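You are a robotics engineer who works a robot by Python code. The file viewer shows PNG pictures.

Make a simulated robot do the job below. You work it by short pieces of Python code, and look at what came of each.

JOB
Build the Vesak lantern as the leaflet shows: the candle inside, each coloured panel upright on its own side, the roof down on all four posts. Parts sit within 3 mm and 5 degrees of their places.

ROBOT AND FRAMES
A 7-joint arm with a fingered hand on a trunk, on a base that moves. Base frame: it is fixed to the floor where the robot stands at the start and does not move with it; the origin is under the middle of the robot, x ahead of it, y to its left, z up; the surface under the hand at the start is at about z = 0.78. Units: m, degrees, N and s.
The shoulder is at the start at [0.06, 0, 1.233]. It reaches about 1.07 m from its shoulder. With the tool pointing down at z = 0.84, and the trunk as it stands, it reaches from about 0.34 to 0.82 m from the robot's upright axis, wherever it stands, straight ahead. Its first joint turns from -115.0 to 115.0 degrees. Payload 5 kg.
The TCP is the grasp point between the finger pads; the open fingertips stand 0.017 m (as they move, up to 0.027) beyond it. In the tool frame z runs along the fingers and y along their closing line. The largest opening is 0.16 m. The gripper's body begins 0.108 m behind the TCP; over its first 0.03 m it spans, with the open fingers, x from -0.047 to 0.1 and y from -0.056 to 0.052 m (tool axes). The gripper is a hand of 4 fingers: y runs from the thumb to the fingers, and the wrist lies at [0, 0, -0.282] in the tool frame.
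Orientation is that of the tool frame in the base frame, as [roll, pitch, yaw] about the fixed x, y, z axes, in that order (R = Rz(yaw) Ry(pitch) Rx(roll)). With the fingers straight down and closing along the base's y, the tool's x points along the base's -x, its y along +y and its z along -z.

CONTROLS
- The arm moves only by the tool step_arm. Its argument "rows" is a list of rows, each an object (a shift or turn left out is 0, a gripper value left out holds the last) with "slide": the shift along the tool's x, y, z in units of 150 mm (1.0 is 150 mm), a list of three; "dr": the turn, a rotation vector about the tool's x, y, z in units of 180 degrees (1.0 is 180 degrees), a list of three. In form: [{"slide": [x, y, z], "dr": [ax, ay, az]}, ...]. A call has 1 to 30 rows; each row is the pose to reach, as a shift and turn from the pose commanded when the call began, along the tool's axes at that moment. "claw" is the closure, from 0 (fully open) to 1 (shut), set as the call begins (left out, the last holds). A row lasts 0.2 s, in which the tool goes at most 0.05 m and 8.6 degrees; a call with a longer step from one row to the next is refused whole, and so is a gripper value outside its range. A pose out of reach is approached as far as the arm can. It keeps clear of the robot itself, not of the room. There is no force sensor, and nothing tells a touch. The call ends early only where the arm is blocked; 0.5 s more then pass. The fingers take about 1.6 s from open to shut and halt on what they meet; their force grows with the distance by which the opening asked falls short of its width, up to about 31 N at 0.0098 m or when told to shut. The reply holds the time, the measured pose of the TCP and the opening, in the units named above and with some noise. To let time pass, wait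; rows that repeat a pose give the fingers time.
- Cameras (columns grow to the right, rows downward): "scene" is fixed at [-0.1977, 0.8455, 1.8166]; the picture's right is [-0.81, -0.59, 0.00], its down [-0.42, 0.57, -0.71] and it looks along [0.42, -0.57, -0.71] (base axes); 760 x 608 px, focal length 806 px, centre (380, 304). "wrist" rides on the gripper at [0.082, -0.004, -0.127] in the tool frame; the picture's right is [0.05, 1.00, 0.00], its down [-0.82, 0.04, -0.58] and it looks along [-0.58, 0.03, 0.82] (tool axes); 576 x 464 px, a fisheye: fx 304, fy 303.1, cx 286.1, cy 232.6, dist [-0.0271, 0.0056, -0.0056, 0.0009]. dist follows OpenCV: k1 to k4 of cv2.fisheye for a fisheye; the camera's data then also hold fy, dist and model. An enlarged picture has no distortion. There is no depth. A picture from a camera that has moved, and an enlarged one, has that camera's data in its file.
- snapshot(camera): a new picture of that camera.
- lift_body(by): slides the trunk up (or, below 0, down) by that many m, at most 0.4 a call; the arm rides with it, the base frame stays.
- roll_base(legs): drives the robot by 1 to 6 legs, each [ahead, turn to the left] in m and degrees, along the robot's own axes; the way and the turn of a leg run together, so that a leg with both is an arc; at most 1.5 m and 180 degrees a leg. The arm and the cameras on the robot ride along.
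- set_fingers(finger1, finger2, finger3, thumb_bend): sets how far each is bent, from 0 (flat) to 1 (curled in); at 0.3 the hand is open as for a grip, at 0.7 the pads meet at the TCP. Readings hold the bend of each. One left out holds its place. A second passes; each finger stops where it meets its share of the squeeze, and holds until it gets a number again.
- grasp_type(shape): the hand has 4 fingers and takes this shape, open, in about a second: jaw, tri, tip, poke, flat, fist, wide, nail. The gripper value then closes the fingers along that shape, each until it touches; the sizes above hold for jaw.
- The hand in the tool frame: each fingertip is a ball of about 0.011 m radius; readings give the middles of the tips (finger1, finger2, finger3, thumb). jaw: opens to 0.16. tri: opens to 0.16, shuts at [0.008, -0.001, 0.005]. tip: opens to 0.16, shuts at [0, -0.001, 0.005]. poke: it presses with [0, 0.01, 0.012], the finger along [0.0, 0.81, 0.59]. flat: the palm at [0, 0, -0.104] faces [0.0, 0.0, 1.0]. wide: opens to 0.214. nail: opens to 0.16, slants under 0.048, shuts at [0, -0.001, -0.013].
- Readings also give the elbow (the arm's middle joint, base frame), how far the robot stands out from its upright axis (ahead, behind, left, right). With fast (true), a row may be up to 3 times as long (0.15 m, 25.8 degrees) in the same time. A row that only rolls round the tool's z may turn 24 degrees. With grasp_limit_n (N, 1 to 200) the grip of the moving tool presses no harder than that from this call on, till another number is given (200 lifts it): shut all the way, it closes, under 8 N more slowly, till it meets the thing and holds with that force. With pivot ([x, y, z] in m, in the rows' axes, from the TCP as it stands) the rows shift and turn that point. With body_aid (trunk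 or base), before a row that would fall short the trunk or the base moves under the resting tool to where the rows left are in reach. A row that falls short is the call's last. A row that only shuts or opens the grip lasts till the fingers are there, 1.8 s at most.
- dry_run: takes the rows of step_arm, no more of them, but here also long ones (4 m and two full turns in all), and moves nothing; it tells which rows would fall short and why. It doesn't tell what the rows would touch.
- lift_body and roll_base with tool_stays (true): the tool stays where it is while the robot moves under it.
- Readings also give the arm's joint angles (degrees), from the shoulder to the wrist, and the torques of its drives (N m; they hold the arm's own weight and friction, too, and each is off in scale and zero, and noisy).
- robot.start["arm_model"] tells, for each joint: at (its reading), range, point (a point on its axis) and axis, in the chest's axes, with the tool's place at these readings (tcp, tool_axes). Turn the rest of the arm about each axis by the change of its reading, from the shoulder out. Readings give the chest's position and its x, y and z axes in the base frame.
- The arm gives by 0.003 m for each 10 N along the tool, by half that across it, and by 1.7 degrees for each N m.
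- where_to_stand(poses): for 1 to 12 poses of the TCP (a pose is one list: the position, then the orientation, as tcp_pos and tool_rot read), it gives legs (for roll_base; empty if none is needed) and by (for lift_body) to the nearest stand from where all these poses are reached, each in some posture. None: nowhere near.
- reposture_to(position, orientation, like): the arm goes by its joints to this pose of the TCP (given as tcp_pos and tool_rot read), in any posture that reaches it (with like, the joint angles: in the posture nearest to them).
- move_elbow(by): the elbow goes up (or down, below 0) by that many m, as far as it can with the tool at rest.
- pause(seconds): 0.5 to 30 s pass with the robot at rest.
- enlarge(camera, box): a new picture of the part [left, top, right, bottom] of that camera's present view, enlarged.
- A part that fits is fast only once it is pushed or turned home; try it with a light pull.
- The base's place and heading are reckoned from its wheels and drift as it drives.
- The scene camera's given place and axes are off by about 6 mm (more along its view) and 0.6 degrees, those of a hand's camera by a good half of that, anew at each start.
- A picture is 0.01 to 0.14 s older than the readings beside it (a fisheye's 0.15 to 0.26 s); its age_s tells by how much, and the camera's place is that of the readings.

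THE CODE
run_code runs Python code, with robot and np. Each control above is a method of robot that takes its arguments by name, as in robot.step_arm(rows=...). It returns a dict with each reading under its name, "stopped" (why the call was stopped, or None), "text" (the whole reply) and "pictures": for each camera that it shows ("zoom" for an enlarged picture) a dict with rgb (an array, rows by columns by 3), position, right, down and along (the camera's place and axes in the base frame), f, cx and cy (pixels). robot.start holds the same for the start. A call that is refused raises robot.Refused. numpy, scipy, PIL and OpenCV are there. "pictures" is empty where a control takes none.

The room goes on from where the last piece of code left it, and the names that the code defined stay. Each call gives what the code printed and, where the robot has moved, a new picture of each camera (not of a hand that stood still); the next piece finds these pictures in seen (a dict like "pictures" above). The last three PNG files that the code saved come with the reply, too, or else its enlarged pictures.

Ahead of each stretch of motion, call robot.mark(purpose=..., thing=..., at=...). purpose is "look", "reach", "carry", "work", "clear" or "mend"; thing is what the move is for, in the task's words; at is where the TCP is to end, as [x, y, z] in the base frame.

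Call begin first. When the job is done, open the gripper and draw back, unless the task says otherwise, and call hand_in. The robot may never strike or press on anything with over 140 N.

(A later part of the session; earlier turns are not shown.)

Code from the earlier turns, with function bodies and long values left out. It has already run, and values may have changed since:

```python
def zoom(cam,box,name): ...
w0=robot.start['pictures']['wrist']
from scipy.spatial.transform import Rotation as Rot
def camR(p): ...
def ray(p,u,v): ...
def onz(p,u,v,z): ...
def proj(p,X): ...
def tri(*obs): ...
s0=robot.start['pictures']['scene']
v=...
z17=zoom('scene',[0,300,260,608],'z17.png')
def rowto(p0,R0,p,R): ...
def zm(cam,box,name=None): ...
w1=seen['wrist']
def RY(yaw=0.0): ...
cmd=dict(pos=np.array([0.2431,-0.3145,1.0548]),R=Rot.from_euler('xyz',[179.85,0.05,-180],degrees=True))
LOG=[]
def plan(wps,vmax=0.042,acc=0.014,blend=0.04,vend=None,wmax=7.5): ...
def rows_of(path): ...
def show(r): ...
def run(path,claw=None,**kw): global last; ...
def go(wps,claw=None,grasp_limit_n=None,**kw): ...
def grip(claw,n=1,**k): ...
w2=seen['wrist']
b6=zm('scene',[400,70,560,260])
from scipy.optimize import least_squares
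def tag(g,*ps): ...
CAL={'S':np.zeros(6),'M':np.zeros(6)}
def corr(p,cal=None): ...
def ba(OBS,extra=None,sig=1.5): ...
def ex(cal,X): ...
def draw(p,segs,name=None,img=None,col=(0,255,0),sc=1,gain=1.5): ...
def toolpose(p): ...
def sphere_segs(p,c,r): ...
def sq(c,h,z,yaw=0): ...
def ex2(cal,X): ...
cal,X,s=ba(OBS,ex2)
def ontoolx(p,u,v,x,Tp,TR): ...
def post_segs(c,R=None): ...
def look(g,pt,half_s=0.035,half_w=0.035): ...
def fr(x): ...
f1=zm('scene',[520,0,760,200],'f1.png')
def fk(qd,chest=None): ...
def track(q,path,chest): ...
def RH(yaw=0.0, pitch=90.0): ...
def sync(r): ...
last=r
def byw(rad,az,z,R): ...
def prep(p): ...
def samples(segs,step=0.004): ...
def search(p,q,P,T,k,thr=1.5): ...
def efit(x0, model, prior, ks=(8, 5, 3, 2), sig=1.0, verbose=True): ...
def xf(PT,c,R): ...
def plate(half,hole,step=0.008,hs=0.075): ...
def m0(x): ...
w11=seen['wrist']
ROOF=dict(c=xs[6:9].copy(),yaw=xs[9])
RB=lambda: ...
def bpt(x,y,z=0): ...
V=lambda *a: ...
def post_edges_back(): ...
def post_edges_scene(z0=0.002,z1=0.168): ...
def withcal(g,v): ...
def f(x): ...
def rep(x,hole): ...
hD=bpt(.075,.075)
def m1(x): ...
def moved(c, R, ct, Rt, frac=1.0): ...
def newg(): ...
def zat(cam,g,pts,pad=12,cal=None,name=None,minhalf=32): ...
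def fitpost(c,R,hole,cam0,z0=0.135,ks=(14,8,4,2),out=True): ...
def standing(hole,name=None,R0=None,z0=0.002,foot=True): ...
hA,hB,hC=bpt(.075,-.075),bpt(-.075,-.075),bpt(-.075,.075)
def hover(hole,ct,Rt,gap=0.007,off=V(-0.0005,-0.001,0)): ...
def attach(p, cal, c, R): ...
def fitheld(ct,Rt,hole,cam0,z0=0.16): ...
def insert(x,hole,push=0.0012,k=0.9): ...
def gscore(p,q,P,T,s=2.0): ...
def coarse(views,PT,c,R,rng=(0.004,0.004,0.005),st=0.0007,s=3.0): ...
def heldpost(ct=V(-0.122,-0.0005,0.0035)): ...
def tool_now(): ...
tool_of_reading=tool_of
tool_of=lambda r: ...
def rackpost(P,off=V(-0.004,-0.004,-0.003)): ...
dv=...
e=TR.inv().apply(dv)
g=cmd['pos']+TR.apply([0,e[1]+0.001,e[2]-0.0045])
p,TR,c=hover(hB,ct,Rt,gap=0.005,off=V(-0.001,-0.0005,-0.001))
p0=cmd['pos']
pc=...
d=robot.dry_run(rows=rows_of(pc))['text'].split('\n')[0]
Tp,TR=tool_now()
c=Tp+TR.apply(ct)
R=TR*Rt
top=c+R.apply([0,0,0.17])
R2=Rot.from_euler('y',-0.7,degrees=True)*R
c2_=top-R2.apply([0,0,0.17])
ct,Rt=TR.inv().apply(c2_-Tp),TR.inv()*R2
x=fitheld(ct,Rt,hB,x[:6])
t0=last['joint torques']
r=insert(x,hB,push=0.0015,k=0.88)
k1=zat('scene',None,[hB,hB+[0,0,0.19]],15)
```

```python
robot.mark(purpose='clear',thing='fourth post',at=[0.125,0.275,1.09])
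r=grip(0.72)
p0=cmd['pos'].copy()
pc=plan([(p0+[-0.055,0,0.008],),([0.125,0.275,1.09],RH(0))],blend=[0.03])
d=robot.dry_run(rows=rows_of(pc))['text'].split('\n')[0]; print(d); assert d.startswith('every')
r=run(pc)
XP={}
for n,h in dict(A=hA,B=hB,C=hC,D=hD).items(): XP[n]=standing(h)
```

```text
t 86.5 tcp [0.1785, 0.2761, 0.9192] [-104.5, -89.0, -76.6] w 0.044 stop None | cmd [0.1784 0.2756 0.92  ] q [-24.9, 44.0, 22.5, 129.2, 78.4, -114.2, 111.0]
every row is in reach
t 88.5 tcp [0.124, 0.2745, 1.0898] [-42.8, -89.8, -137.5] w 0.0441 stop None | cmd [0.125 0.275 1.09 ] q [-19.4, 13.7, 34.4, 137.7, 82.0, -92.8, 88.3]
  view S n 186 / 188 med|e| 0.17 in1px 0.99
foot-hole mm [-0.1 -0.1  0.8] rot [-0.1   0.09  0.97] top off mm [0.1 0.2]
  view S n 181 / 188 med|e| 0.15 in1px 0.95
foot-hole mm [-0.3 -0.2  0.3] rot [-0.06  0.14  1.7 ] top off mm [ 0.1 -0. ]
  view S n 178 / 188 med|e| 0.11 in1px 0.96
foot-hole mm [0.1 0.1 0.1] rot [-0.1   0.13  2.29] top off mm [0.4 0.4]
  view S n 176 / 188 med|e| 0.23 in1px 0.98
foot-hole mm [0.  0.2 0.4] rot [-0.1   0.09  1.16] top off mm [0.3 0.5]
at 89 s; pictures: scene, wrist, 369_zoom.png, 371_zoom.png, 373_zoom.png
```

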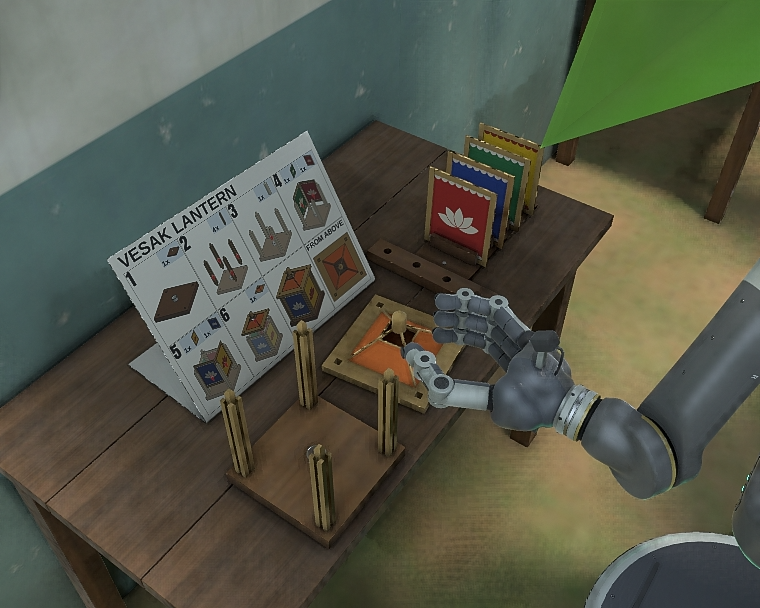

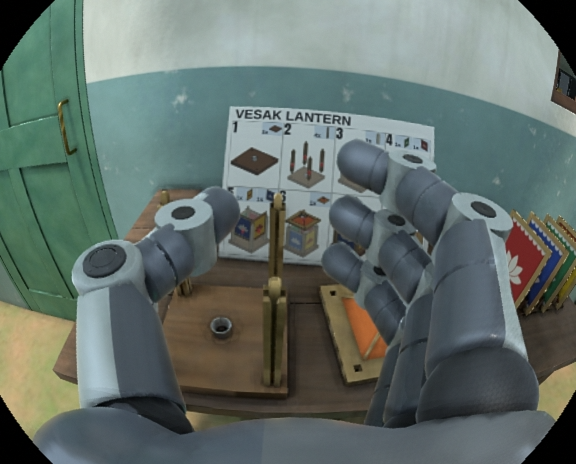

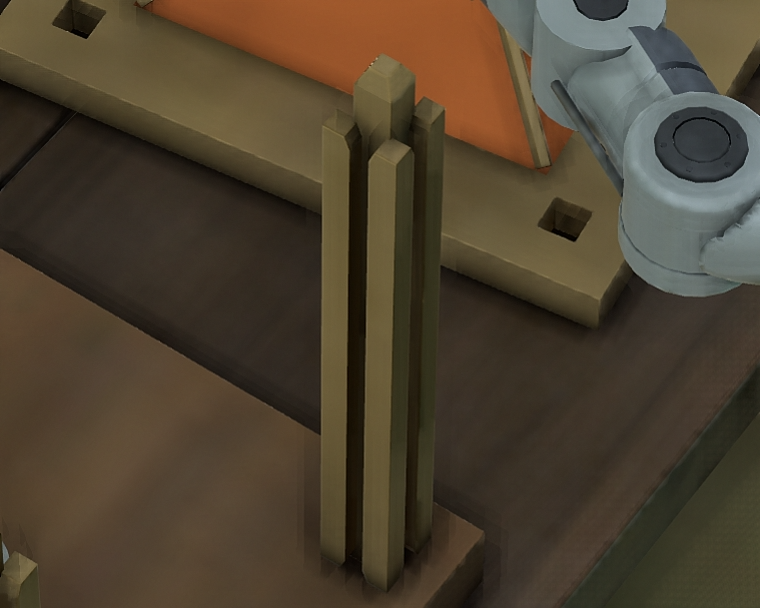

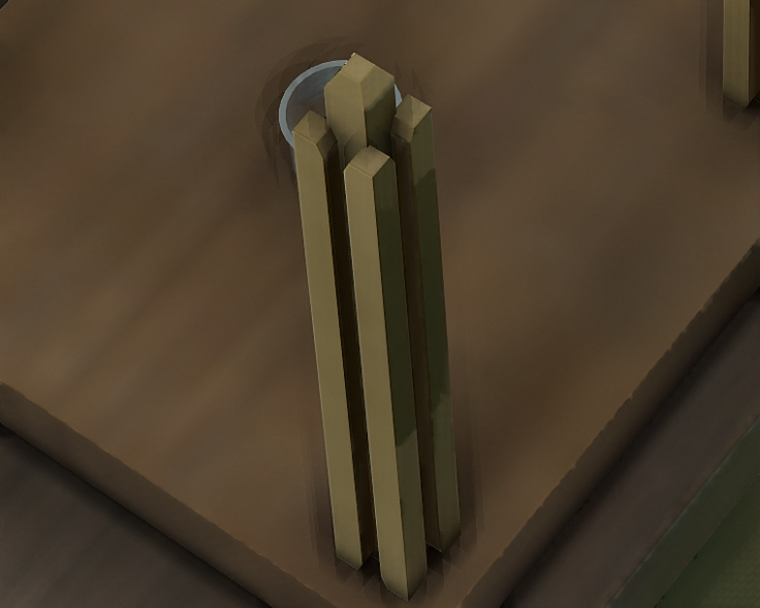

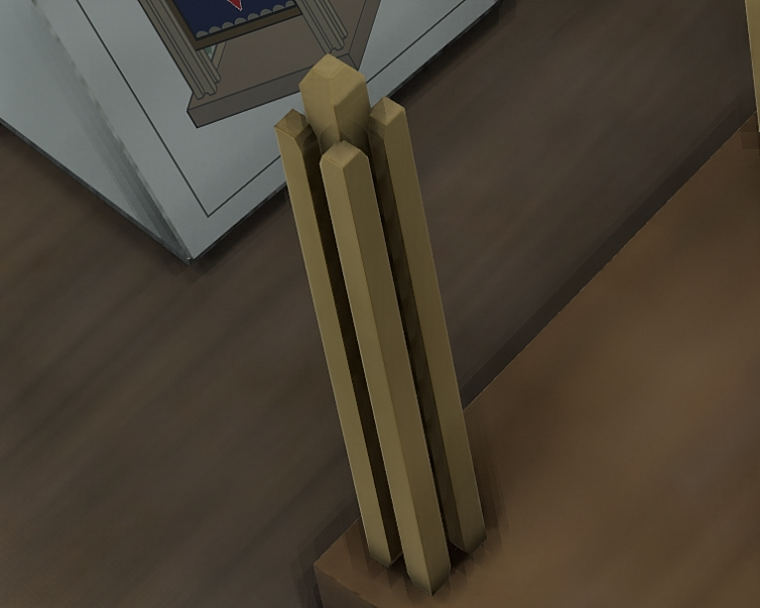

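```python
robot.mark(purpose='reach',thing='candle',at=[-0.07,-0.5,1.09])
r=robot.roll_base(legs=[[0,-80]]); last=r; sync(r); print(r['text'])
```

```text
time_s: 92.3
tcp_pos: [-0.0668, -0.5013, 1.0907]
tool_rot: [-34.9, -89.9, 134.7]
gripper_width: 0.0441
shape: jaw
bend: [0.59, 0.59, 0.59, 0.59]
fingertips: [[0.0298, 0.0328, 0.0061], [0.0001, 0.0328, 0.0067], [-0.0303, 0.0327, 0.0061], [0.0004, -0.0349, 0.0038]]
joint angles: [-19.4, 13.8, 34.4, 137.8, 82.0, -92.9, 88.5]
joint torques: [-0.3, -11.85, 1.29, -10.81, -0.69, -1.38, 0.01]
elbow: [-0.3447, -0.159, 1.4009]
trunk travel left (down, up): [-0.642, 0.348]
robot x, y, heading: [-0.4336, 0.0004, -79.7]
stands out: [0.58, 0.302, 0.361, 0.345]
chest position: [-0.434, 0.0007, 1.0356]
chest axes: [[0.1754, -0.9845, 0.0001], [0.9845, 0.1754, -0.0002], [0.0002, 0.0001, 1.0]]
at 92 s; pictures: scene, wrist
```

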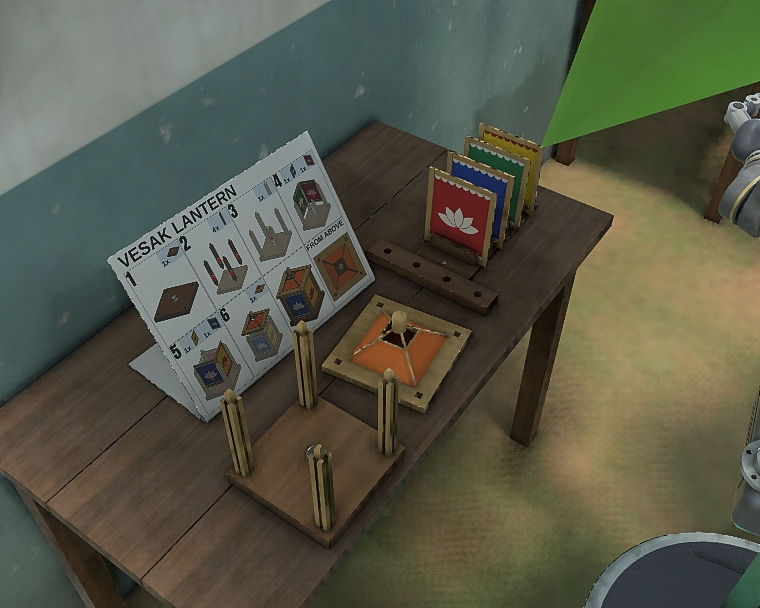

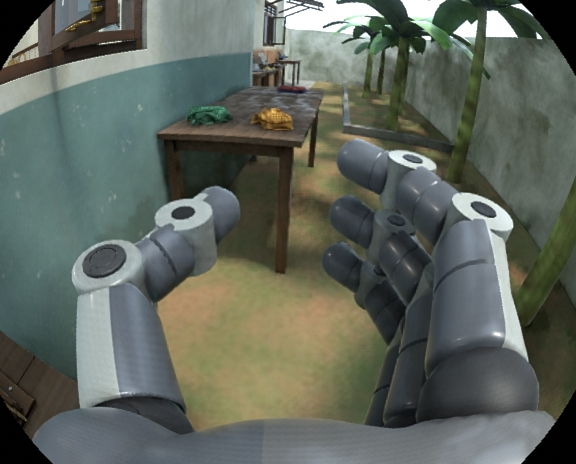

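```python
m1_=zm('wrist',[155,70,335,160],'o1.png')
m2_=zm('wrist',[235,45,330,135],'o2.png')
m3_=zm('wrist',[0,0,160,110],'o3.png')
```

```text
at 92 s; pictures: o1.png, o2.png, o3.png
```

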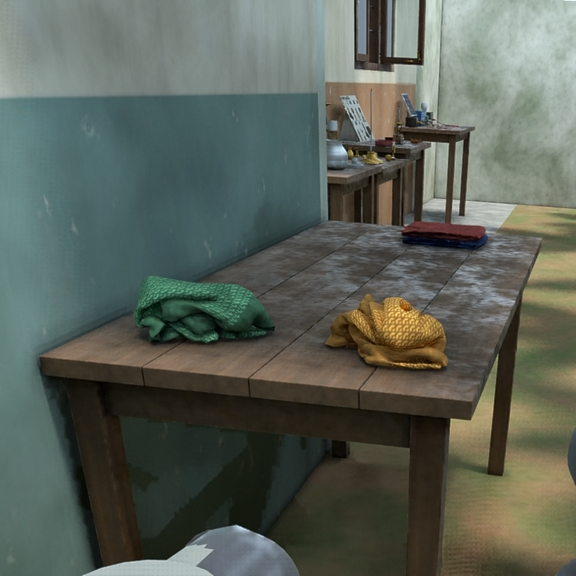

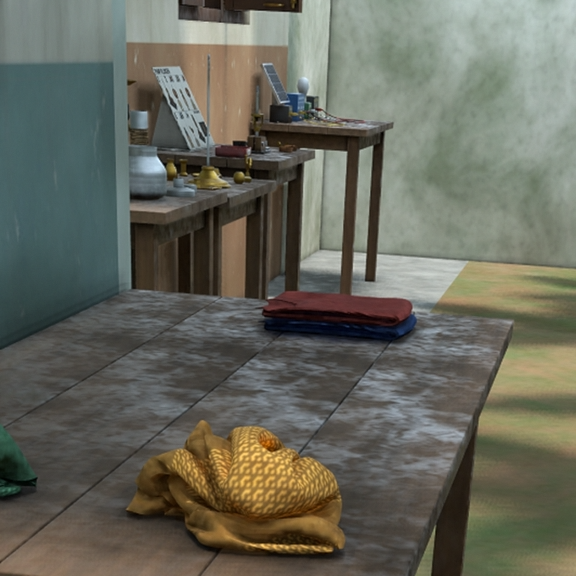

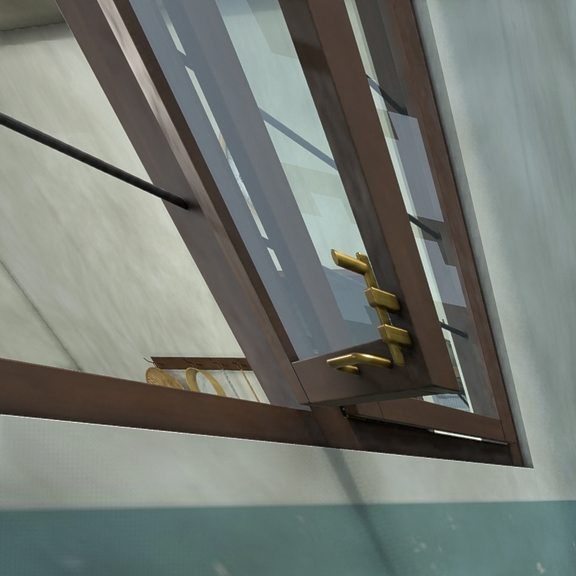

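```python
print('top left',tri((corr(s0),108,258),(corr(w11),328,40)))
print('top right',tri((corr(s0),306,131),(corr(w2),318,421)))
for uv in [(207,422),(376,280),(129,364),(375,121),(0,405)]: print(uv,onz(corr(s0),*uv,0.78))
print(X['rn'],X['rf'])
```

```text
top left (array([0.6033, 0.3837, 1.0443]), [0.0003, 0.0003])
top right (array([ 0.5821, -0.0331,  1.0373]), [0.0058, 0.0058])
(207, 422) [0.4543 0.3905 0.78  ]
(376, 280) [ 0.43   -0.0297  0.78  ]
(129, 364) [0.6448 0.3816 0.78  ]
(375, 121) [ 0.7474 -0.4608  0.78  ]
(0, 405) [0.746  0.5625 0.78  ]
[ 0.2798 -0.1784  0.9585] [ 0.4161 -0.1767  0.958 ]
at 92 s; pictures: none, as the robot has not moved
```

```python
robot.mark(purpose='look',thing='candle',at=[0.63,0.17,1.17])
r=robot.lift_body(by=0.2)
r=robot.roll_base(legs=[[0,79.7],[0.325,0]]); last=r; sync(r); print(r['text'])
ch=np.array(r['chest position'])
```

```text
time_s: 100.9
tcp_pos: [0.4598, 0.2599, 1.2909]
tool_rot: [-28.1, -89.9, -153.1]
gripper_width: 0.0441
shape: jaw
bend: [0.59, 0.59, 0.59, 0.59]
fingertips: [[0.0298, 0.0328, 0.0061], [0.0001, 0.0328, 0.0067], [-0.0303, 0.0327, 0.0061], [0.0004, -0.0349, 0.0038]]
joint angles: [-19.2, 13.4, 34.6, 137.7, 82.0, -92.5, 88.1]
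joint torques: [-0.32, -11.43, 1.32, -10.49, -0.7, -1.29, -0.04]
elbow: [0.0633, 0.0512, 1.601]
trunk travel left (down, up): [-0.841, 0.149]
robot x, y, heading: [-0.1006, -0.0085, -1.1]
stands out: [0.579, 0.302, 0.361, 0.345]
chest position: [-0.1043, -0.0061, 1.236]
chest axes: [[0.9998, -0.019, 0.0007], [0.019, 0.9998, -0.0001], [-0.0007, 0.0001, 1.0]]
at 101 s; pictures: scene, wrist
```

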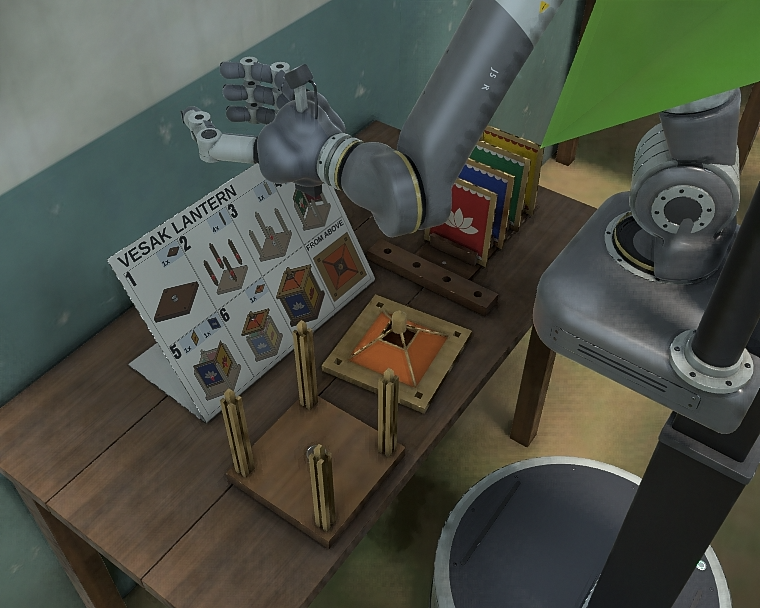

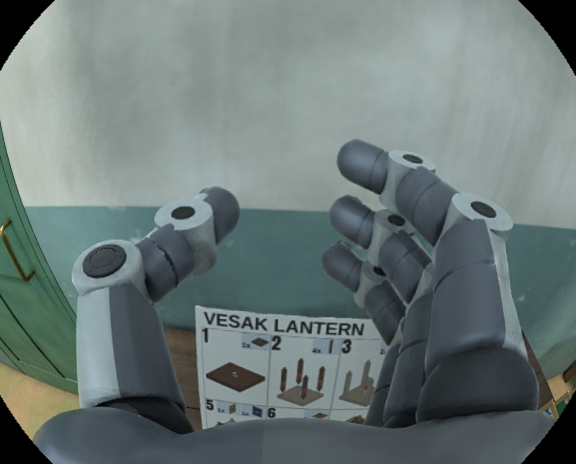

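```python
def sim(pc,step=2):
    ch=np.array(last['chest position']); Rc=Rot.from_euler('z',last['robot x, y, heading'][2],degrees=True)
    tr=track(last['joint angles'],[(Rc.inv().apply(p-ch),Rc.inv()*R) for p,R in pc],np.zeros(3))
    for (q_,e,J),(p,R) in list(zip(tr,pc))[::step]+[(tr[-1],pc[-1])]: print(p.round(3),q_.round(0),round(e,4),'elbow',(Rc.apply(J[3])+ch).round(2),'wrist',(Rc.apply(J[5])+ch).round(2))
    print(len(pc),robot.dry_run(rows=rows_of(pc if len(pc)<=30 else pc[::-2][::-1]))['text'].split('\n')[0])
for yw in (20,30,40):
    pc=plan([([0.60,0.25,1.25],RH(yw,70)),([0.63,0.22,1.17],RH(yw,30))],blend=0.06)
    print(yw); sim(pc)
```

```text
20
[0.465 0.259 1.289] [-18.  13.  35. 137.  80. -89.  86.] 0.0 elbow [0.06 0.05 1.6 ] wrist [0.18 0.26 1.29]
[0.508 0.256 1.277] [-11.  11.  33. 135.  62. -69.  80.] 0.0 elbow [0.06 0.03 1.61] wrist [0.23 0.23 1.31]
[0.572 0.251 1.255] [ -0.  13.  30. 128.  35. -41.  78.] 0.0001 elbow [0.07 0.01 1.6 ] wrist [0.31 0.18 1.34]
[0.603 0.242 1.23 ] [ -1.  15.  25. 118.  29. -17.  67.] 0.0 elbow [0.09 0.01 1.6 ] wrist [0.37 0.16 1.37]
[0.617 0.233 1.204] [-43.  19. -26. 108.  43.  12.  46.] 0.0 elbow [0.09 0.09 1.59] wrist [0.42 0.16 1.4 ]
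[0.627 0.223 1.179] [-49.  28. -38.  97.  28.  35.  52.] 0.0001 elbow [0.11 0.13 1.56] wrist [0.48 0.17 1.41]
[0.63 0.22 1.17] [-48.  31. -39.  92.  25.  43.  52.] 0.0001 elbow [0.13 0.14 1.55] wrist [0.5  0.17 1.41]
[0.63 0.22 1.17] [-48.  31. -39.  92.  25.  43.  52.] 0.0001 elbow [0.13 0.14 1.55] wrist [0.5  0.17 1.41]
13 every row is in reach
30
[0.464 0.26  1.29 ] [-18.  13.  35. 138.  80. -90.  87.] 0.0 elbow [0.06 0.05 1.6 ] wrist [0.18 0.26 1.29]
[0.499 0.257 1.28 ] [-11.  10.  33. 137.  61. -71.  82.] 0.0 elbow [0.05 0.03 1.61] wrist [0.22 0.22 1.31]
[0.552 0.253 1.264] [ -0.  10.  29. 132.  28. -46.  86.] 0.0001 elbow [0.06 0.01 1.61] wrist [0.29 0.16 1.33]
[0.592 0.247 1.242] [ 12.  15.  33. 123. -11. -28. 102.] 0.0002 elbow [ 0.09 -0.02  1.6 ] wrist [0.36 0.12 1.35]
[0.611 0.238 1.218] [ 18.  20.  41. 113. -28.  -1. 103.] 0.0 elbow [ 0.11 -0.03  1.59] wrist [0.41 0.12 1.38]
[0.622 0.228 1.191] [ 20.  28.  47. 101. -36.  24.  94.] 0.0001 elbow [ 0.16 -0.05  1.56] wrist [0.46 0.14 1.41]
[0.629 0.221 1.172] [ 16.  33.  46.  93. -39.  40.  87.] 0.0 elbow [ 0.19 -0.05  1.54] wrist [0.5  0.15 1.41]
[0.63 0.22 1.17] [ 15.  33.  45.  91. -40.  42.  86.] 0.0001 elbow [ 0.19 -0.05  1.54] wrist [0.51 0.15 1.41]
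14 every row is in reach
40
[0.464 0.26  1.29 ] [-18.  13.  35. 138.  79. -90.  87.] 0.0 elbow [0.06 0.05 1.6 ] wrist [0.18 0.26 1.29]
[0.492 0.258 1.281] [-11.  10.  33. 139.  60. -72.  84.] 0.0 elbow [0.05 0.03 1.61] wrist [0.21 0.22 1.3 ]
[0.536 0.255 1.269] [ -0.   9.  29. 135.  24. -50.  90.] 0.0001 elbow [0.05 0.01 1.61] wrist [0.28 0.16 1.32]
[0.576 0.25  1.253] [ 12.  14.  30. 126. -19. -36. 111.] 0.0002 elbow [ 0.08 -0.02  1.6 ] wrist [0.35 0.1  1.34]
[0.602 0.243 1.232] [ 21.  19.  38. 116. -61. -20. 137.] 0.0 elbow [ 0.11 -0.04  1.59] wrist [0.41 0.08 1.36]
[0.617 0.233 1.205] [-39.  22. -31. 105. -95. -37. 172.] 0.1068 elbow [0.11 0.08 1.58] wrist [0.46 0.1  1.39]
[0.626 0.224 1.18 ] [-58.  40. -63.  94. -90. -63. 172.] 0.2241 elbow [0.13 0.19 1.52] wrist [0.5  0.12 1.41]
[0.63 0.22 1.17] [-57.  45. -66.  90. -90. -69. 172.] 0.2584 elbow [0.14 0.21 1.5 ] wrist [0.52 0.13 1.41]
[0.63 0.22 1.17] [-57.  45. -66.  90. -90. -69. 172.] 0.2584 elbow [0.14 0.21 1.5 ] wrist [0.52 0.13 1.41]
15 every row is in reach
at 101 s; pictures: scene, wrist
```

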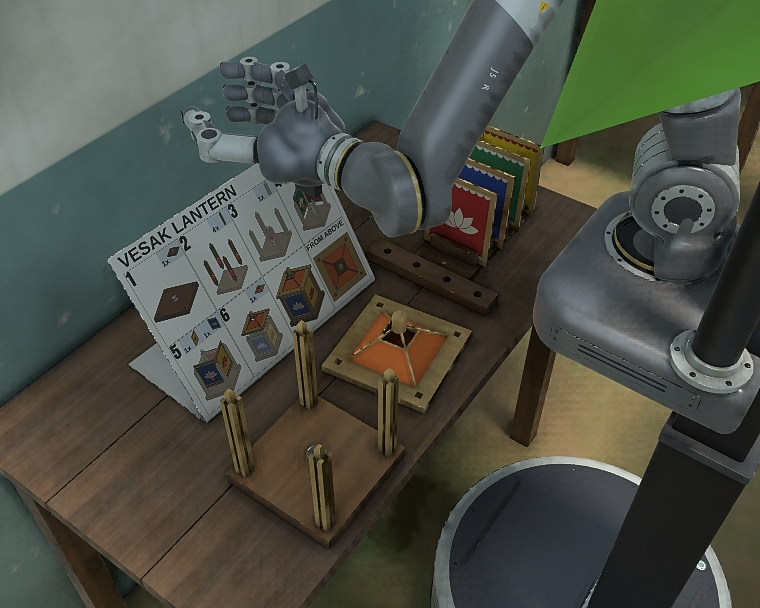

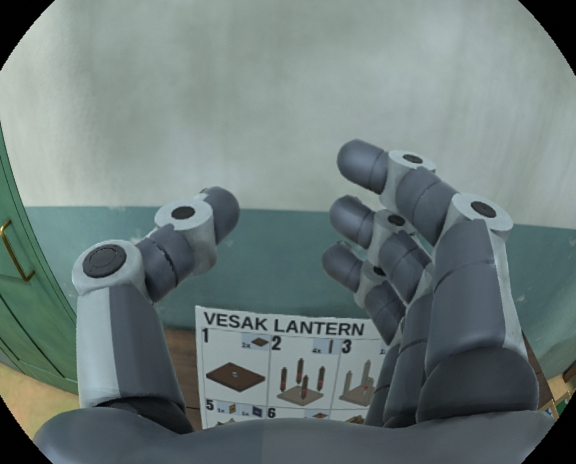

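```python
pc=plan([([0.60,0.25,1.25],RH(26,70)),([0.63,0.22,1.17],RH(25,30))],blend=0.06,wmax=6)
sim(pc,3)
r=run(pc); print(r['elbow'])
```

```text
[0.464 0.26  1.29 ] [-18.  13.  35. 137.  80. -90.  87.] 0.0 elbow [0.06 0.05 1.6 ] wrist [0.18 0.26 1.29]
[0.518 0.256 1.274] [ -8.  10.  32. 136.  53. -63.  81.] 0.0 elbow [0.05 0.02 1.61] wrist [0.24 0.21 1.31]
[0.582 0.249 1.249] [  6.  13.  30. 126.  11. -34.  89.] 0.0001 elbow [ 0.08 -0.    1.6 ] wrist [0.34 0.14 1.34]
[0.61  0.239 1.22 ] [  5.  17.  27. 114.  -0.  -5.  84.] 0.0001 elbow [ 0.1  -0.    1.59] wrist [0.4  0.14 1.38]
[0.624 0.226 1.187] [ -6.  22.  16. 100.  -8.  24.  78.] 0.0 elbow [0.13 0.02 1.58] wrist [0.47 0.15 1.41]
[0.63 0.22 1.17] [ -8.  27.  13.  92. -14.  38.  76.] 0.0001 elbow [0.16 0.03 1.56] wrist [0.5  0.16 1.41]
[0.63 0.22 1.17] [ -8.  27.  13.  92. -14.  38.  76.] 0.0001 elbow [0.16 0.03 1.56] wrist [0.5  0.16 1.41]
16 every row is in reach
t 104.4 tcp [0.629, 0.2202, 1.1727] [179.9, -30.1, 25.0] w 0.044 stop None | cmd [0.63 0.22 1.17] q [-7.3, 26.5, 14.3, 92.0, -14.7, 37.7, 76.2]
[0.1566, 0.0255, 1.5621]
at 104 s; pictures: scene, wrist
```

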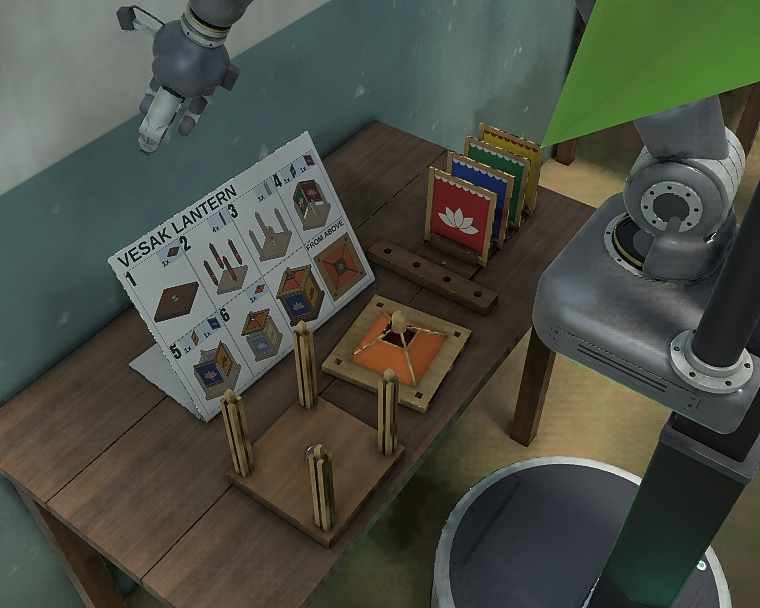

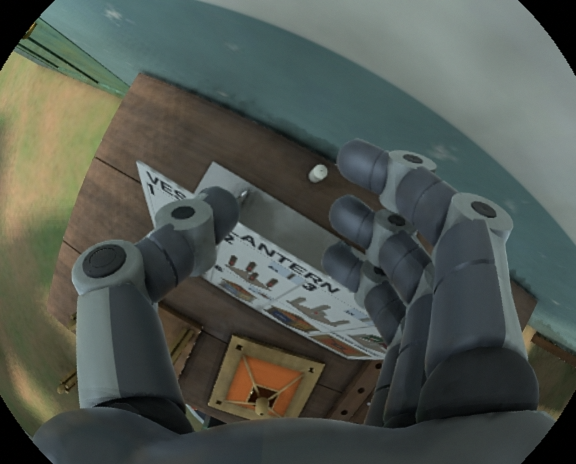

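```python
gk=newg(); wk=seen['wrist']; tag(gk,wk)
n1=zm('wrist',[288,145,348,205],'o1.png'); n2=zm('wrist',[120,60,400,300],'o2.png'); n3=zm('wrist',[170,300,400,430],'o3.png'); tag(gk,n1,n2,n3)
print(onz(corr(wk),317,177,0.78),onz(corr(wk),320,170,0.86))
print([proj(corr(n3),ROOF['c']+Rot.from_rotvec([0,0,ROOF['yaw']]).apply([a,b,0])) for a,b in[(.075,.075),(.075,-.075),(-.075,.075)]])
```

```text
[0.7098 0.1872 0.78  ] [0.7105 0.1938 0.86  ]
[array([[178.2405, 206.5128]]), array([[331.0942, 257.525 ]]), array([[125.8869, 351.2081]])]
at 104 s; pictures: o1.png, o2.png, o3.png
```

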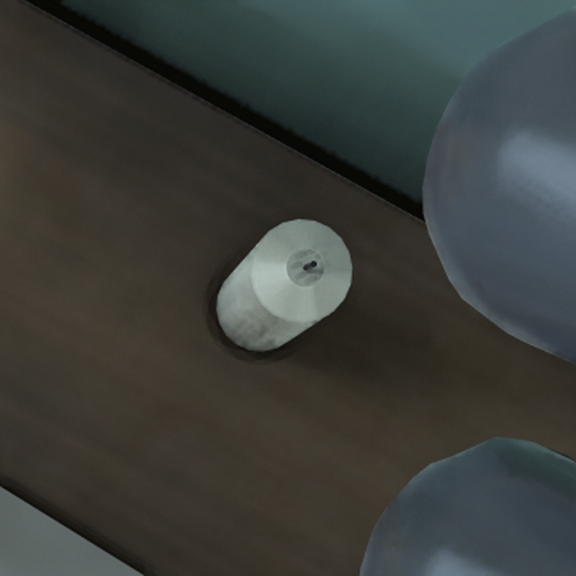

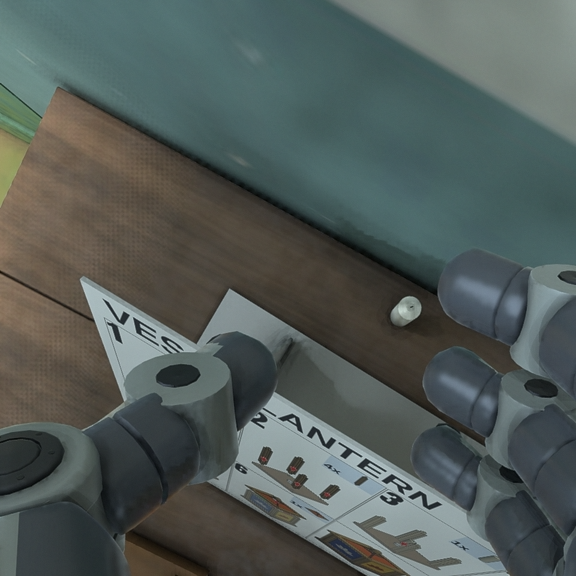

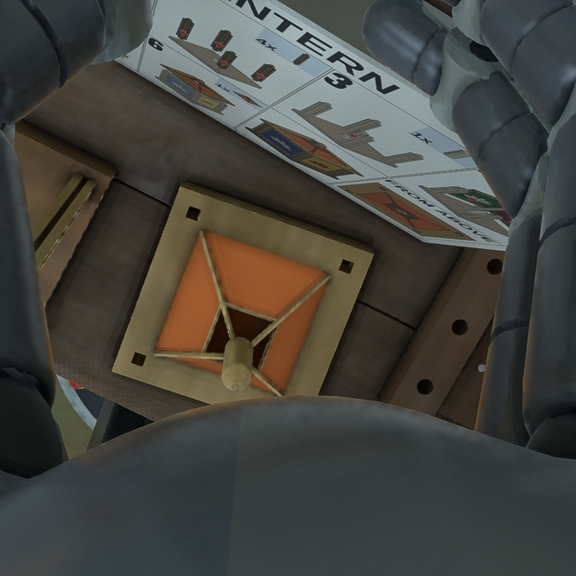

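```python
RR=lambda:Rot.from_rotvec([0,0,ROOF['yaw']])
rpt=lambda a,b,z=0:ROOF['c']+RR().apply([a,b,z])
lm=[(n3,rpt(.075,.075),192,213.5),(n3,rpt(.075,-.075),345.5,266),(n3,rpt(-.075,.075),140,358.5),(n2,V(0.6033,0.3837,1.0443),83,279),(n2,onz(corr(z17),254,125,0.782),231,289)]
SG2=np.r_[0.03,0.03,0.002,[np.radians(0.15)]*2,np.radians(2)]
def f(x):
    c=withcal(gk,x); return np.concatenate([x/SG2]+[(proj(corr(p,c),P)[0]-[u,v])/1.0 for p,P,u,v in lm])
s=least_squares(f,np.zeros(6),x_scale=0.001); print(s.x[:3]*1e3,np.degrees(s.x[3:]),s.fun.round(1)); CAL[gk]=s.x
q1=corr(n1); print('f',q1['f'])
print('candle foot',onz(q1,260,308,0.78)); 
for z in (0.84,0.85,0.86,0.87):
    a,b=onz(q1,252,270,z),onz(q1,352,270,z); print(z,'top',onz(q1,302,270,z),'dia',np.linalg.norm(a-b))
print('foot dia',np.linalg.norm(onz(q1,217,305,0.78)-onz(q1,260,308,0.78))*2)
print('table back edge',onz(q1,20,0,0.78),onz(q1,425,222,0.78),onz(corr(n2),58,87,0.78))
print('leaflet top',onz(corr(n2),83,279,1.044),onz(corr(n2),420,478,1.044),'flap',onz(corr(n2),231,289,0.782),onz(q1,0,487,0.782))
# wall: paint border line from two views
def plane(p,a,b):
    o,d1=ray(corr(p),*a);_,d2=ray(corr(p),*b);n=np.cross(d1,d2);return n/np.linalg.norm(n),o
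s4=seen['scene'];tag('S',s4)
for nm,(p,a,b) in dict(w=(n2,(325,0),(575,140)),).items():
    n_,o_=plane(p,a,b); m_,k_=plane(s0,(0,197),(325,0))
    for y in (0.0,0.2,0.4): print('wall',y,np.linalg.solve([[n_[0],n_[2]],[m_[0],m_[2]]],[n_@o_-n_[1]*y,m_@k_-m_[1]*y]))
o1=zm('scene',[100,0,260,165],'o1.png'); tag('S',o1)
o2=zm('scene',[0,60,200,400],'o2.png'); tag('S',o2)
```

```text
[-3.7594 14.4328 -2.6053] [ 0.172  -0.1327  0.345 ] [-0.1  0.5 -1.3  1.1 -0.9  0.2  0.8 -0.3  0.3 -0.5 -1.2 -0.   0.5  1.
 -1.  -1.1]
f 2148.7
candle foot [0.706  0.2073 0.78  ]
0.84 top [0.7093 0.2067 0.84  ] dia 0.022164561713100266
0.85 top [0.7077 0.2074 0.85  ] dia 0.021703062998284603
0.86 top [0.706  0.2081 0.86  ] dia 0.021241564283468944
0.87 top [0.7044 0.2087 0.87  ] dia 0.02078006556865331
foot dia 0.021504831933114078
table back edge [0.7429 0.2952 0.78  ] [0.7442 0.1815 0.78  ] [0.7405 0.629  0.78  ]
leaflet top [0.6036 0.3843 1.044 ] [0.5944 0.1686 1.044 ] flap [0.6442 0.3804 0.782 ] [0.6361 0.243  0.782 ]
wall 0.0 [0.7578 1.1179]
wall 0.2 [0.7521 1.1183]
wall 0.4 [0.7465 1.1186]
at 104 s; pictures: o1.png, o2.png
```

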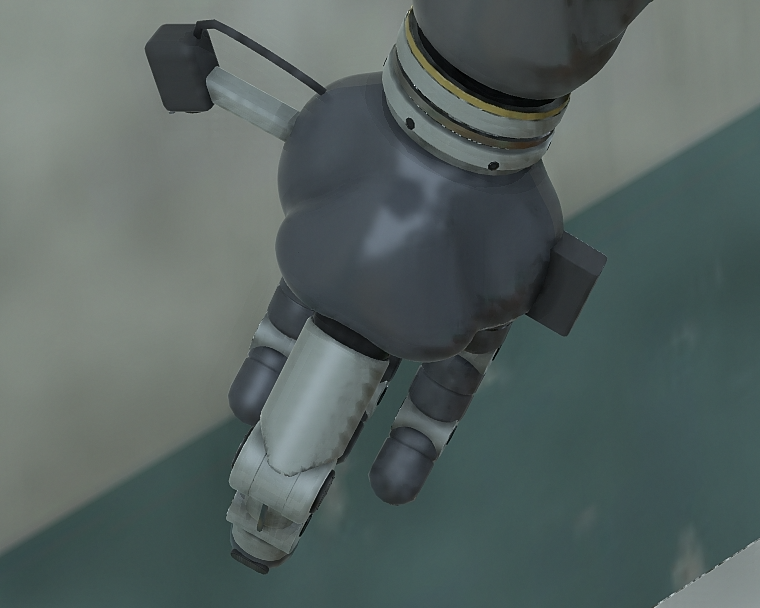

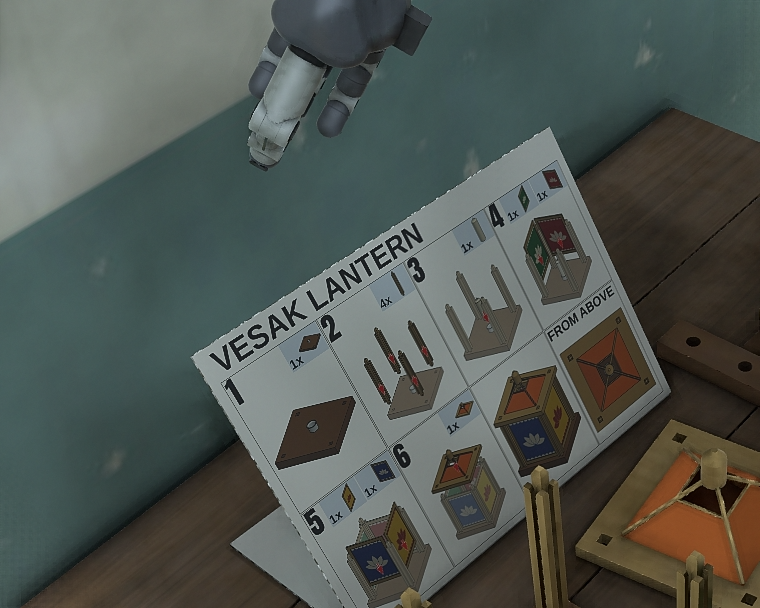

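```python
print('chips',tri((corr(o2),100,267),(corr(n2),246,46)),tri((corr(o2),113,462),(corr(n2),238,160)))
print('chips2',tri((corr(o2),100,267),(corr(w11),228,43)))
print('wall foot',onz(corr(f1),130,480,0),onz(corr(w0),100,154,0),onz(corr(w0),170,150,0),onz(corr(w1),100,185,0),onz(corr(w1),170,183,0))
# world <- reading transform
o_=corr(wk,{k:v for k,v in CAL.items() if k!=gk})['position']; v=CAL[gk]
GR=Rot.from_rotvec([0,0,v[5]]); Gt=o_+[v[0],v[1],0]-GR.apply(o_)
Tp,TR=tool_now(); Tp=GR.apply(Tp)+Gt+[0,0,v[2]]; TR=GR*TR; print(Tp,Gt)
def ontooly(p,u,v,y,Tp,TR):
    o,d=ray(corr(p),u,v); o=TR.inv().apply(o-Tp); d=TR.inv().apply(d); return o+d*(y-o[1])/d[1]
print('tips',proj(corr(o1),Tp+TR.apply(last['fingertips'])))
for nm,uv in dict(box1=(566,232),box2=(607,257),box3=(568,336),box4=(527,315),cam1=(146,45),cam2=(165,111),cam3=(205,25),cam4=(214,107),palmR=(563,225),palmL=(276,250),palmL2=(279,175),ringL=(383,65),ringR=(552,150),cable=(215,22)).items():
    print(nm,ontooly(o1,*uv,0.0,Tp,TR).round(3))
T2,R2=tool_of_reading(LOG[0][2])
for nm,uv in dict(b1=(326,43),b2=(343,35),b3=(365,42),b4=(325,101),b5=(343,109)).items():
    print(nm,[ontooly(b6,*uv,y,T2,R2).round(3) for y in(-0.015,0,0.015)])
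```

```text
chips (array([0.7493, 0.3593, 1.0484]), [0.0015, 0.0015]) (array([0.7486, 0.4101, 0.8509]), [0.0007, 0.0007])
chips2 (array([0.6383, 0.463 , 1.0813]), [0.0718, 0.0718])
Traceback (most recent call last):
  File "code70", line 4, in <module>
    print('wall foot',onz(corr(f1),130,480,0),onz(corr(w0),100,154,0),onz(corr(w0),170,150,0),onz(corr(w1),100,185,0),onz(corr(w1),170,183,0))
                          ~~~~^^^^
  File "code17", line 22, in corr
    g=p['g']; m=cal['S'] if g=='S' else cal['M']
      ~^^^^^
KeyError: 'g'
at 104 s; pictures: none, as the robot has not moved
```

```python
print('wall foot',onz(corr(w0),100,154,0),onz(corr(w0),170,150,0),onz(corr(w1),100,185,0),onz(corr(w1),170,183,0))
o_=corr(wk,{k:v for k,v in CAL.items() if k!=gk})['position']; v=CAL[gk]
GR=Rot.from_rotvec([0,0,v[5]]); Gt=o_+[v[0],v[1],0]-GR.apply(o_)
Tp,TR=tool_now(); Tp=GR.apply(Tp)+Gt+[0,0,v[2]]; TR=GR*TR; print(Tp,Gt)
def ontooly(p,u,v,y,Tp,TR):
    o,d=ray(corr(p),u,v); o=TR.inv().apply(o-Tp); d=TR.inv().apply(d); return o+d*(y-o[1])/d[1]
print('tips',proj(corr(o1),Tp+TR.apply(last['fingertips'])))
for nm,uv in dict(box1=(566,232),box2=(607,257),box3=(568,336),box4=(527,315),cam1=(146,45),cam2=(165,111),cam3=(205,25),cam4=(214,107),palmR=(563,225),palmL=(276,250),palmL2=(279,175),ringL=(383,65),ringR=(552,150),cable=(215,22)).items():
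    print(nm,ontooly(o1,*uv,0.0,Tp,TR).round(3))
T2,R2=tool_of_reading(LOG[0][2])
for nm,uv in dict(b1=(326,43),b2=(343,35),b3=(365,42),b4=(325,101),b5=(343,109)).items():
    print(nm,[ontooly(b6,*uv,y,T2,R2).round(3) for y in(-0.015,0,0.015)])
```

```text
wall foot [ 0.7704 -1.1808  0.    ] [ 0.7651 -0.8032  0.    ] [ 0.7686 -1.2205  0.    ] [ 0.7578 -0.8207  0.    ]
[0.6261 0.2331 1.1705] [-0.0024  0.0106  0.    ]
tips [[257.4559 402.785 ]
 [325.6939 443.1405]
 [395.5225 481.9648]
 [262.2989 534.3392]]
box1 [-0.048  0.    -0.164]
box2 [-0.064  0.    -0.164]
box3 [-0.065  0.    -0.125]
box4 [-0.049  0.    -0.123]
cam1 [ 0.106 -0.    -0.14 ]
cam2 [ 0.092  0.    -0.119]
cam3 [ 0.09  0.   -0.16]
cam4 [ 0.077  0.    -0.132]
palmR [-0.046  0.    -0.166]
palmL [ 0.04   0.    -0.091]
palmL2 [ 0.049  0.    -0.121]
ringL [ 0.031  0.    -0.184]
ringR [-0.031  0.    -0.19 ]
cable [ 0.087  0.    -0.163]
b1 [array([-0.077, -0.015, -0.144]), array([-0.069,  0.   , -0.154]), array([-0.06 ,  0.015, -0.164])]
b2 [array([-0.068, -0.015, -0.151]), array([-0.06 ,  0.   , -0.161]), array([-0.052,  0.015, -0.171])]
b3 [array([-0.057, -0.015, -0.152]), array([-0.048,  0.   , -0.161]), array([-0.04 ,  0.015, -0.171])]
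b4 [array([-0.075, -0.015, -0.114]), array([-0.066,  0.   , -0.124]), array([-0.058,  0.015, -0.134])]
b5 [array([-0.065, -0.015, -0.113]), array([-0.056,  0.   , -0.124]), array([-0.048,  0.015, -0.134])]
at 104 s; pictures: none, as the robot has not moved
```

```python
n4=zm('wrist',[205,155,285,245],'o1.png'); n5=zm('wrist',[300,200,420,320],'o2.png'); tag(gk,n4,n5)
n6=zm('scene',[100,250,220,430],'o3.png'); tag('S',n6)
```

```text
at 104 s; pictures: o1.png, o2.png, o3.png
```

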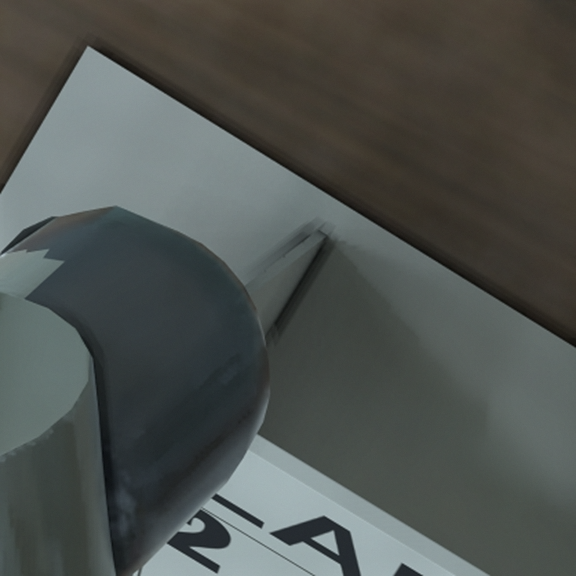

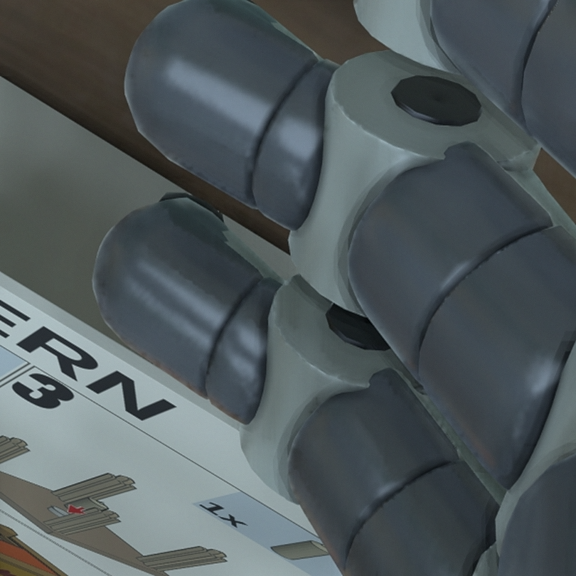

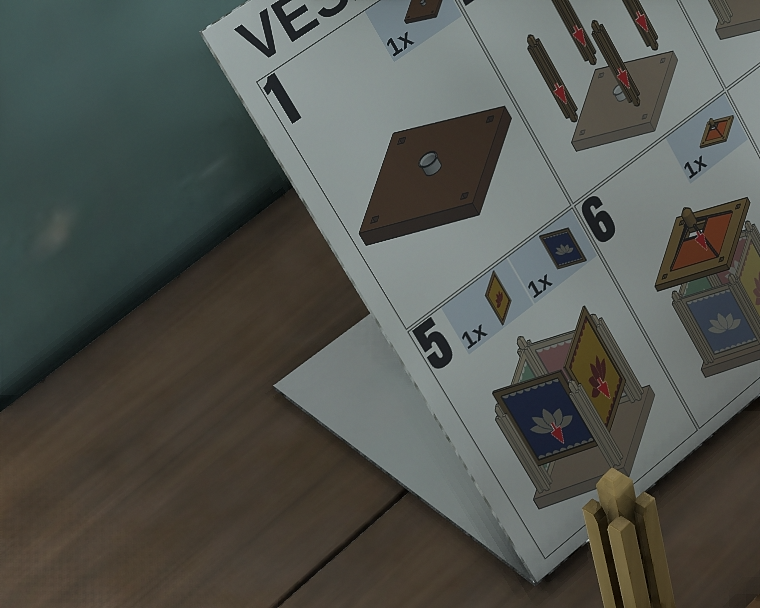

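```python
q4=corr(n4)
g0=onz(q4,327,232,0.783); g1_=onz(q4,271,338,0.783); print('gusset foot',g0,g1_)
LYAW=np.arctan2(0.4543-0.43,0.3905+0.0297); LU=V(np.sin(LYAW),np.cos(LYAW),0); LN=V(np.cos(LYAW),-np.sin(LYAW),0)  # along the leaflet, and back
for uv in [(245,287),(285,258)]:
    o,d=ray(q4,*uv); t=((g0-o)@LU)/(d@LU); P=o+d*t; print('top edge',P,'slope deg',np.degrees(np.arctan2(P[2]-0.783,(g0-P)@LN)))
print('board top back edge',onz(q4,260,436,1.042),onz(q4,487,575,1.042),'front',onz(q4,250,452,1.044))
# side view of the gusset from the level wrist pictures
print(proj(corr(w11),[g0,g0+V(-0.1,0,0.15)]))
```

```text
gusset foot [0.63  0.298 0.783] [0.5955 0.298  0.783 ]
top edge [0.6091 0.2993 0.8734] slope deg 76.96590567129543
top edge [0.6189 0.2987 0.8358] slope deg 78.11109057546071
board top back edge [0.5984 0.2644 1.042 ] [0.596  0.2244 1.042 ] front [0.5958 0.2644 1.044 ]
[[360.0979 207.498 ]
 [396.8156 142.7379]]
at 104 s; pictures: none, as the robot has not moved
```

```python
wq={k:v for k,v in wk.items()}; cal0={k:v for k,v in CAL.items() if k!=gk}
Tr,TRr=tool_now()
def jt(u,v,x):
    o,d=ray(corr(wq,cal0),u,v); o=TRr.inv().apply(o-Tr); d=TRr.inv().apply(d); return (o+d*(x-o[0])/d[0])[1:]
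JT={}
for w,(td,tm,fd,fm) in {0.016:((208,212),(123,258),(380,153),(457,202)),0.044:((183,212),(104,262),(412,160),(480,209)),0.072:((159,213),(87,267),(436,165),(501,215))}.items():
    JT[w]=np.array([jt(*td,0.014),jt(*tm,0.016),jt(*fd,0.042),jt(*fm,0.043)]); print(w,JT[w].round(4).tolist())
def hand(w,box=True,w13=None):
    ws=sorted(JT); A=np.array([JT[k] for k in ws]); S=[]
    def J(w): 
        i=0 if w<ws[1] else 1; t=(w-ws[i])/(ws[i+1]-ws[i]); return A[i]+(A[i+1]-A[i])*t
    def cap(a,b,r0,r1,n=5):
        for t in np.linspace(0,1,n): S.append(np.r_[a+(b-a)*t,r0+(r1-r0)*t])
    j=J(w); tip=V(0,-w/2-0.0128,0.004); d=np.r_[0,j[0]]; m=np.r_[0,j[1]]
    cap(tip,d,0.013,0.015,4);cap(d,m,0.015,0.017,4);cap(m,V(0,-0.042,-0.108),0.016,0.015)
    for x in(-0.03,0,0.03):
        ww=w if (x==0 or w13 is None) else w13; j=J(ww)
        tip=V(x,ww/2+0.0108,0.006); d=np.r_[x,j[2]]; m=np.r_[x,j[3]]
        cap(tip,d,0.011,0.013,4);cap(d,m,0.013,0.014,4);cap(m,V(x,0.038,-0.108),0.013,0.013)
    for z in(-0.116,-0.13,-0.15):
        for x in np.linspace(-0.033,0.033,5):
            for y in (-0.040,-0.02,0,0.02,0.036):
                if abs(x)>0.03 or y in(-0.040,0.036): S.append([x,y,z,0.016])
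    for z in np.arange(-0.17,-0.225,-0.012): S.append([0,0,z,0.034])
    for z in(-0.24,-0.26,-0.282): S.append([0,0,z,0.045+0.015*(-z-0.24)/0.042])
    for y in(-0.012,0.004):
        for x,z in[(0.089,-0.124),(0.099,-0.139),(0.087,-0.153),(0.078,-0.135)]: S.append([x,y,z,0.006])
    cap(V(0.05,-0.004,-0.138),V(0.08,-0.004,-0.138),0.007,0.007,4)
    if box:
        for y in(-0.01,0.01):
            for z in(-0.128,-0.144,-0.16): S.append([-0.06,y,z,0.005])
    return np.array(S,float)
S=hand(0.044); sg=[]
for s_ in S: sg+=sphere_segs(o1,Tp+TR.apply(s_[:3]),s_[3])
_=draw(o1,sg,'o1.png',sc=2)
```

```text
0.016 [[-0.0331, -0.0212], [-0.0565, -0.0563], [0.0358, -0.0133], [0.0514, -0.0526]]
0.044 [[-0.044, -0.0221], [-0.0631, -0.0593], [0.049, -0.0168], [0.0594, -0.0555]]
0.072 [[-0.0547, -0.0236], [-0.0689, -0.0628], [0.0598, -0.0185], [0.0676, -0.0578]]
at 104 s; pictures: o1.png
```

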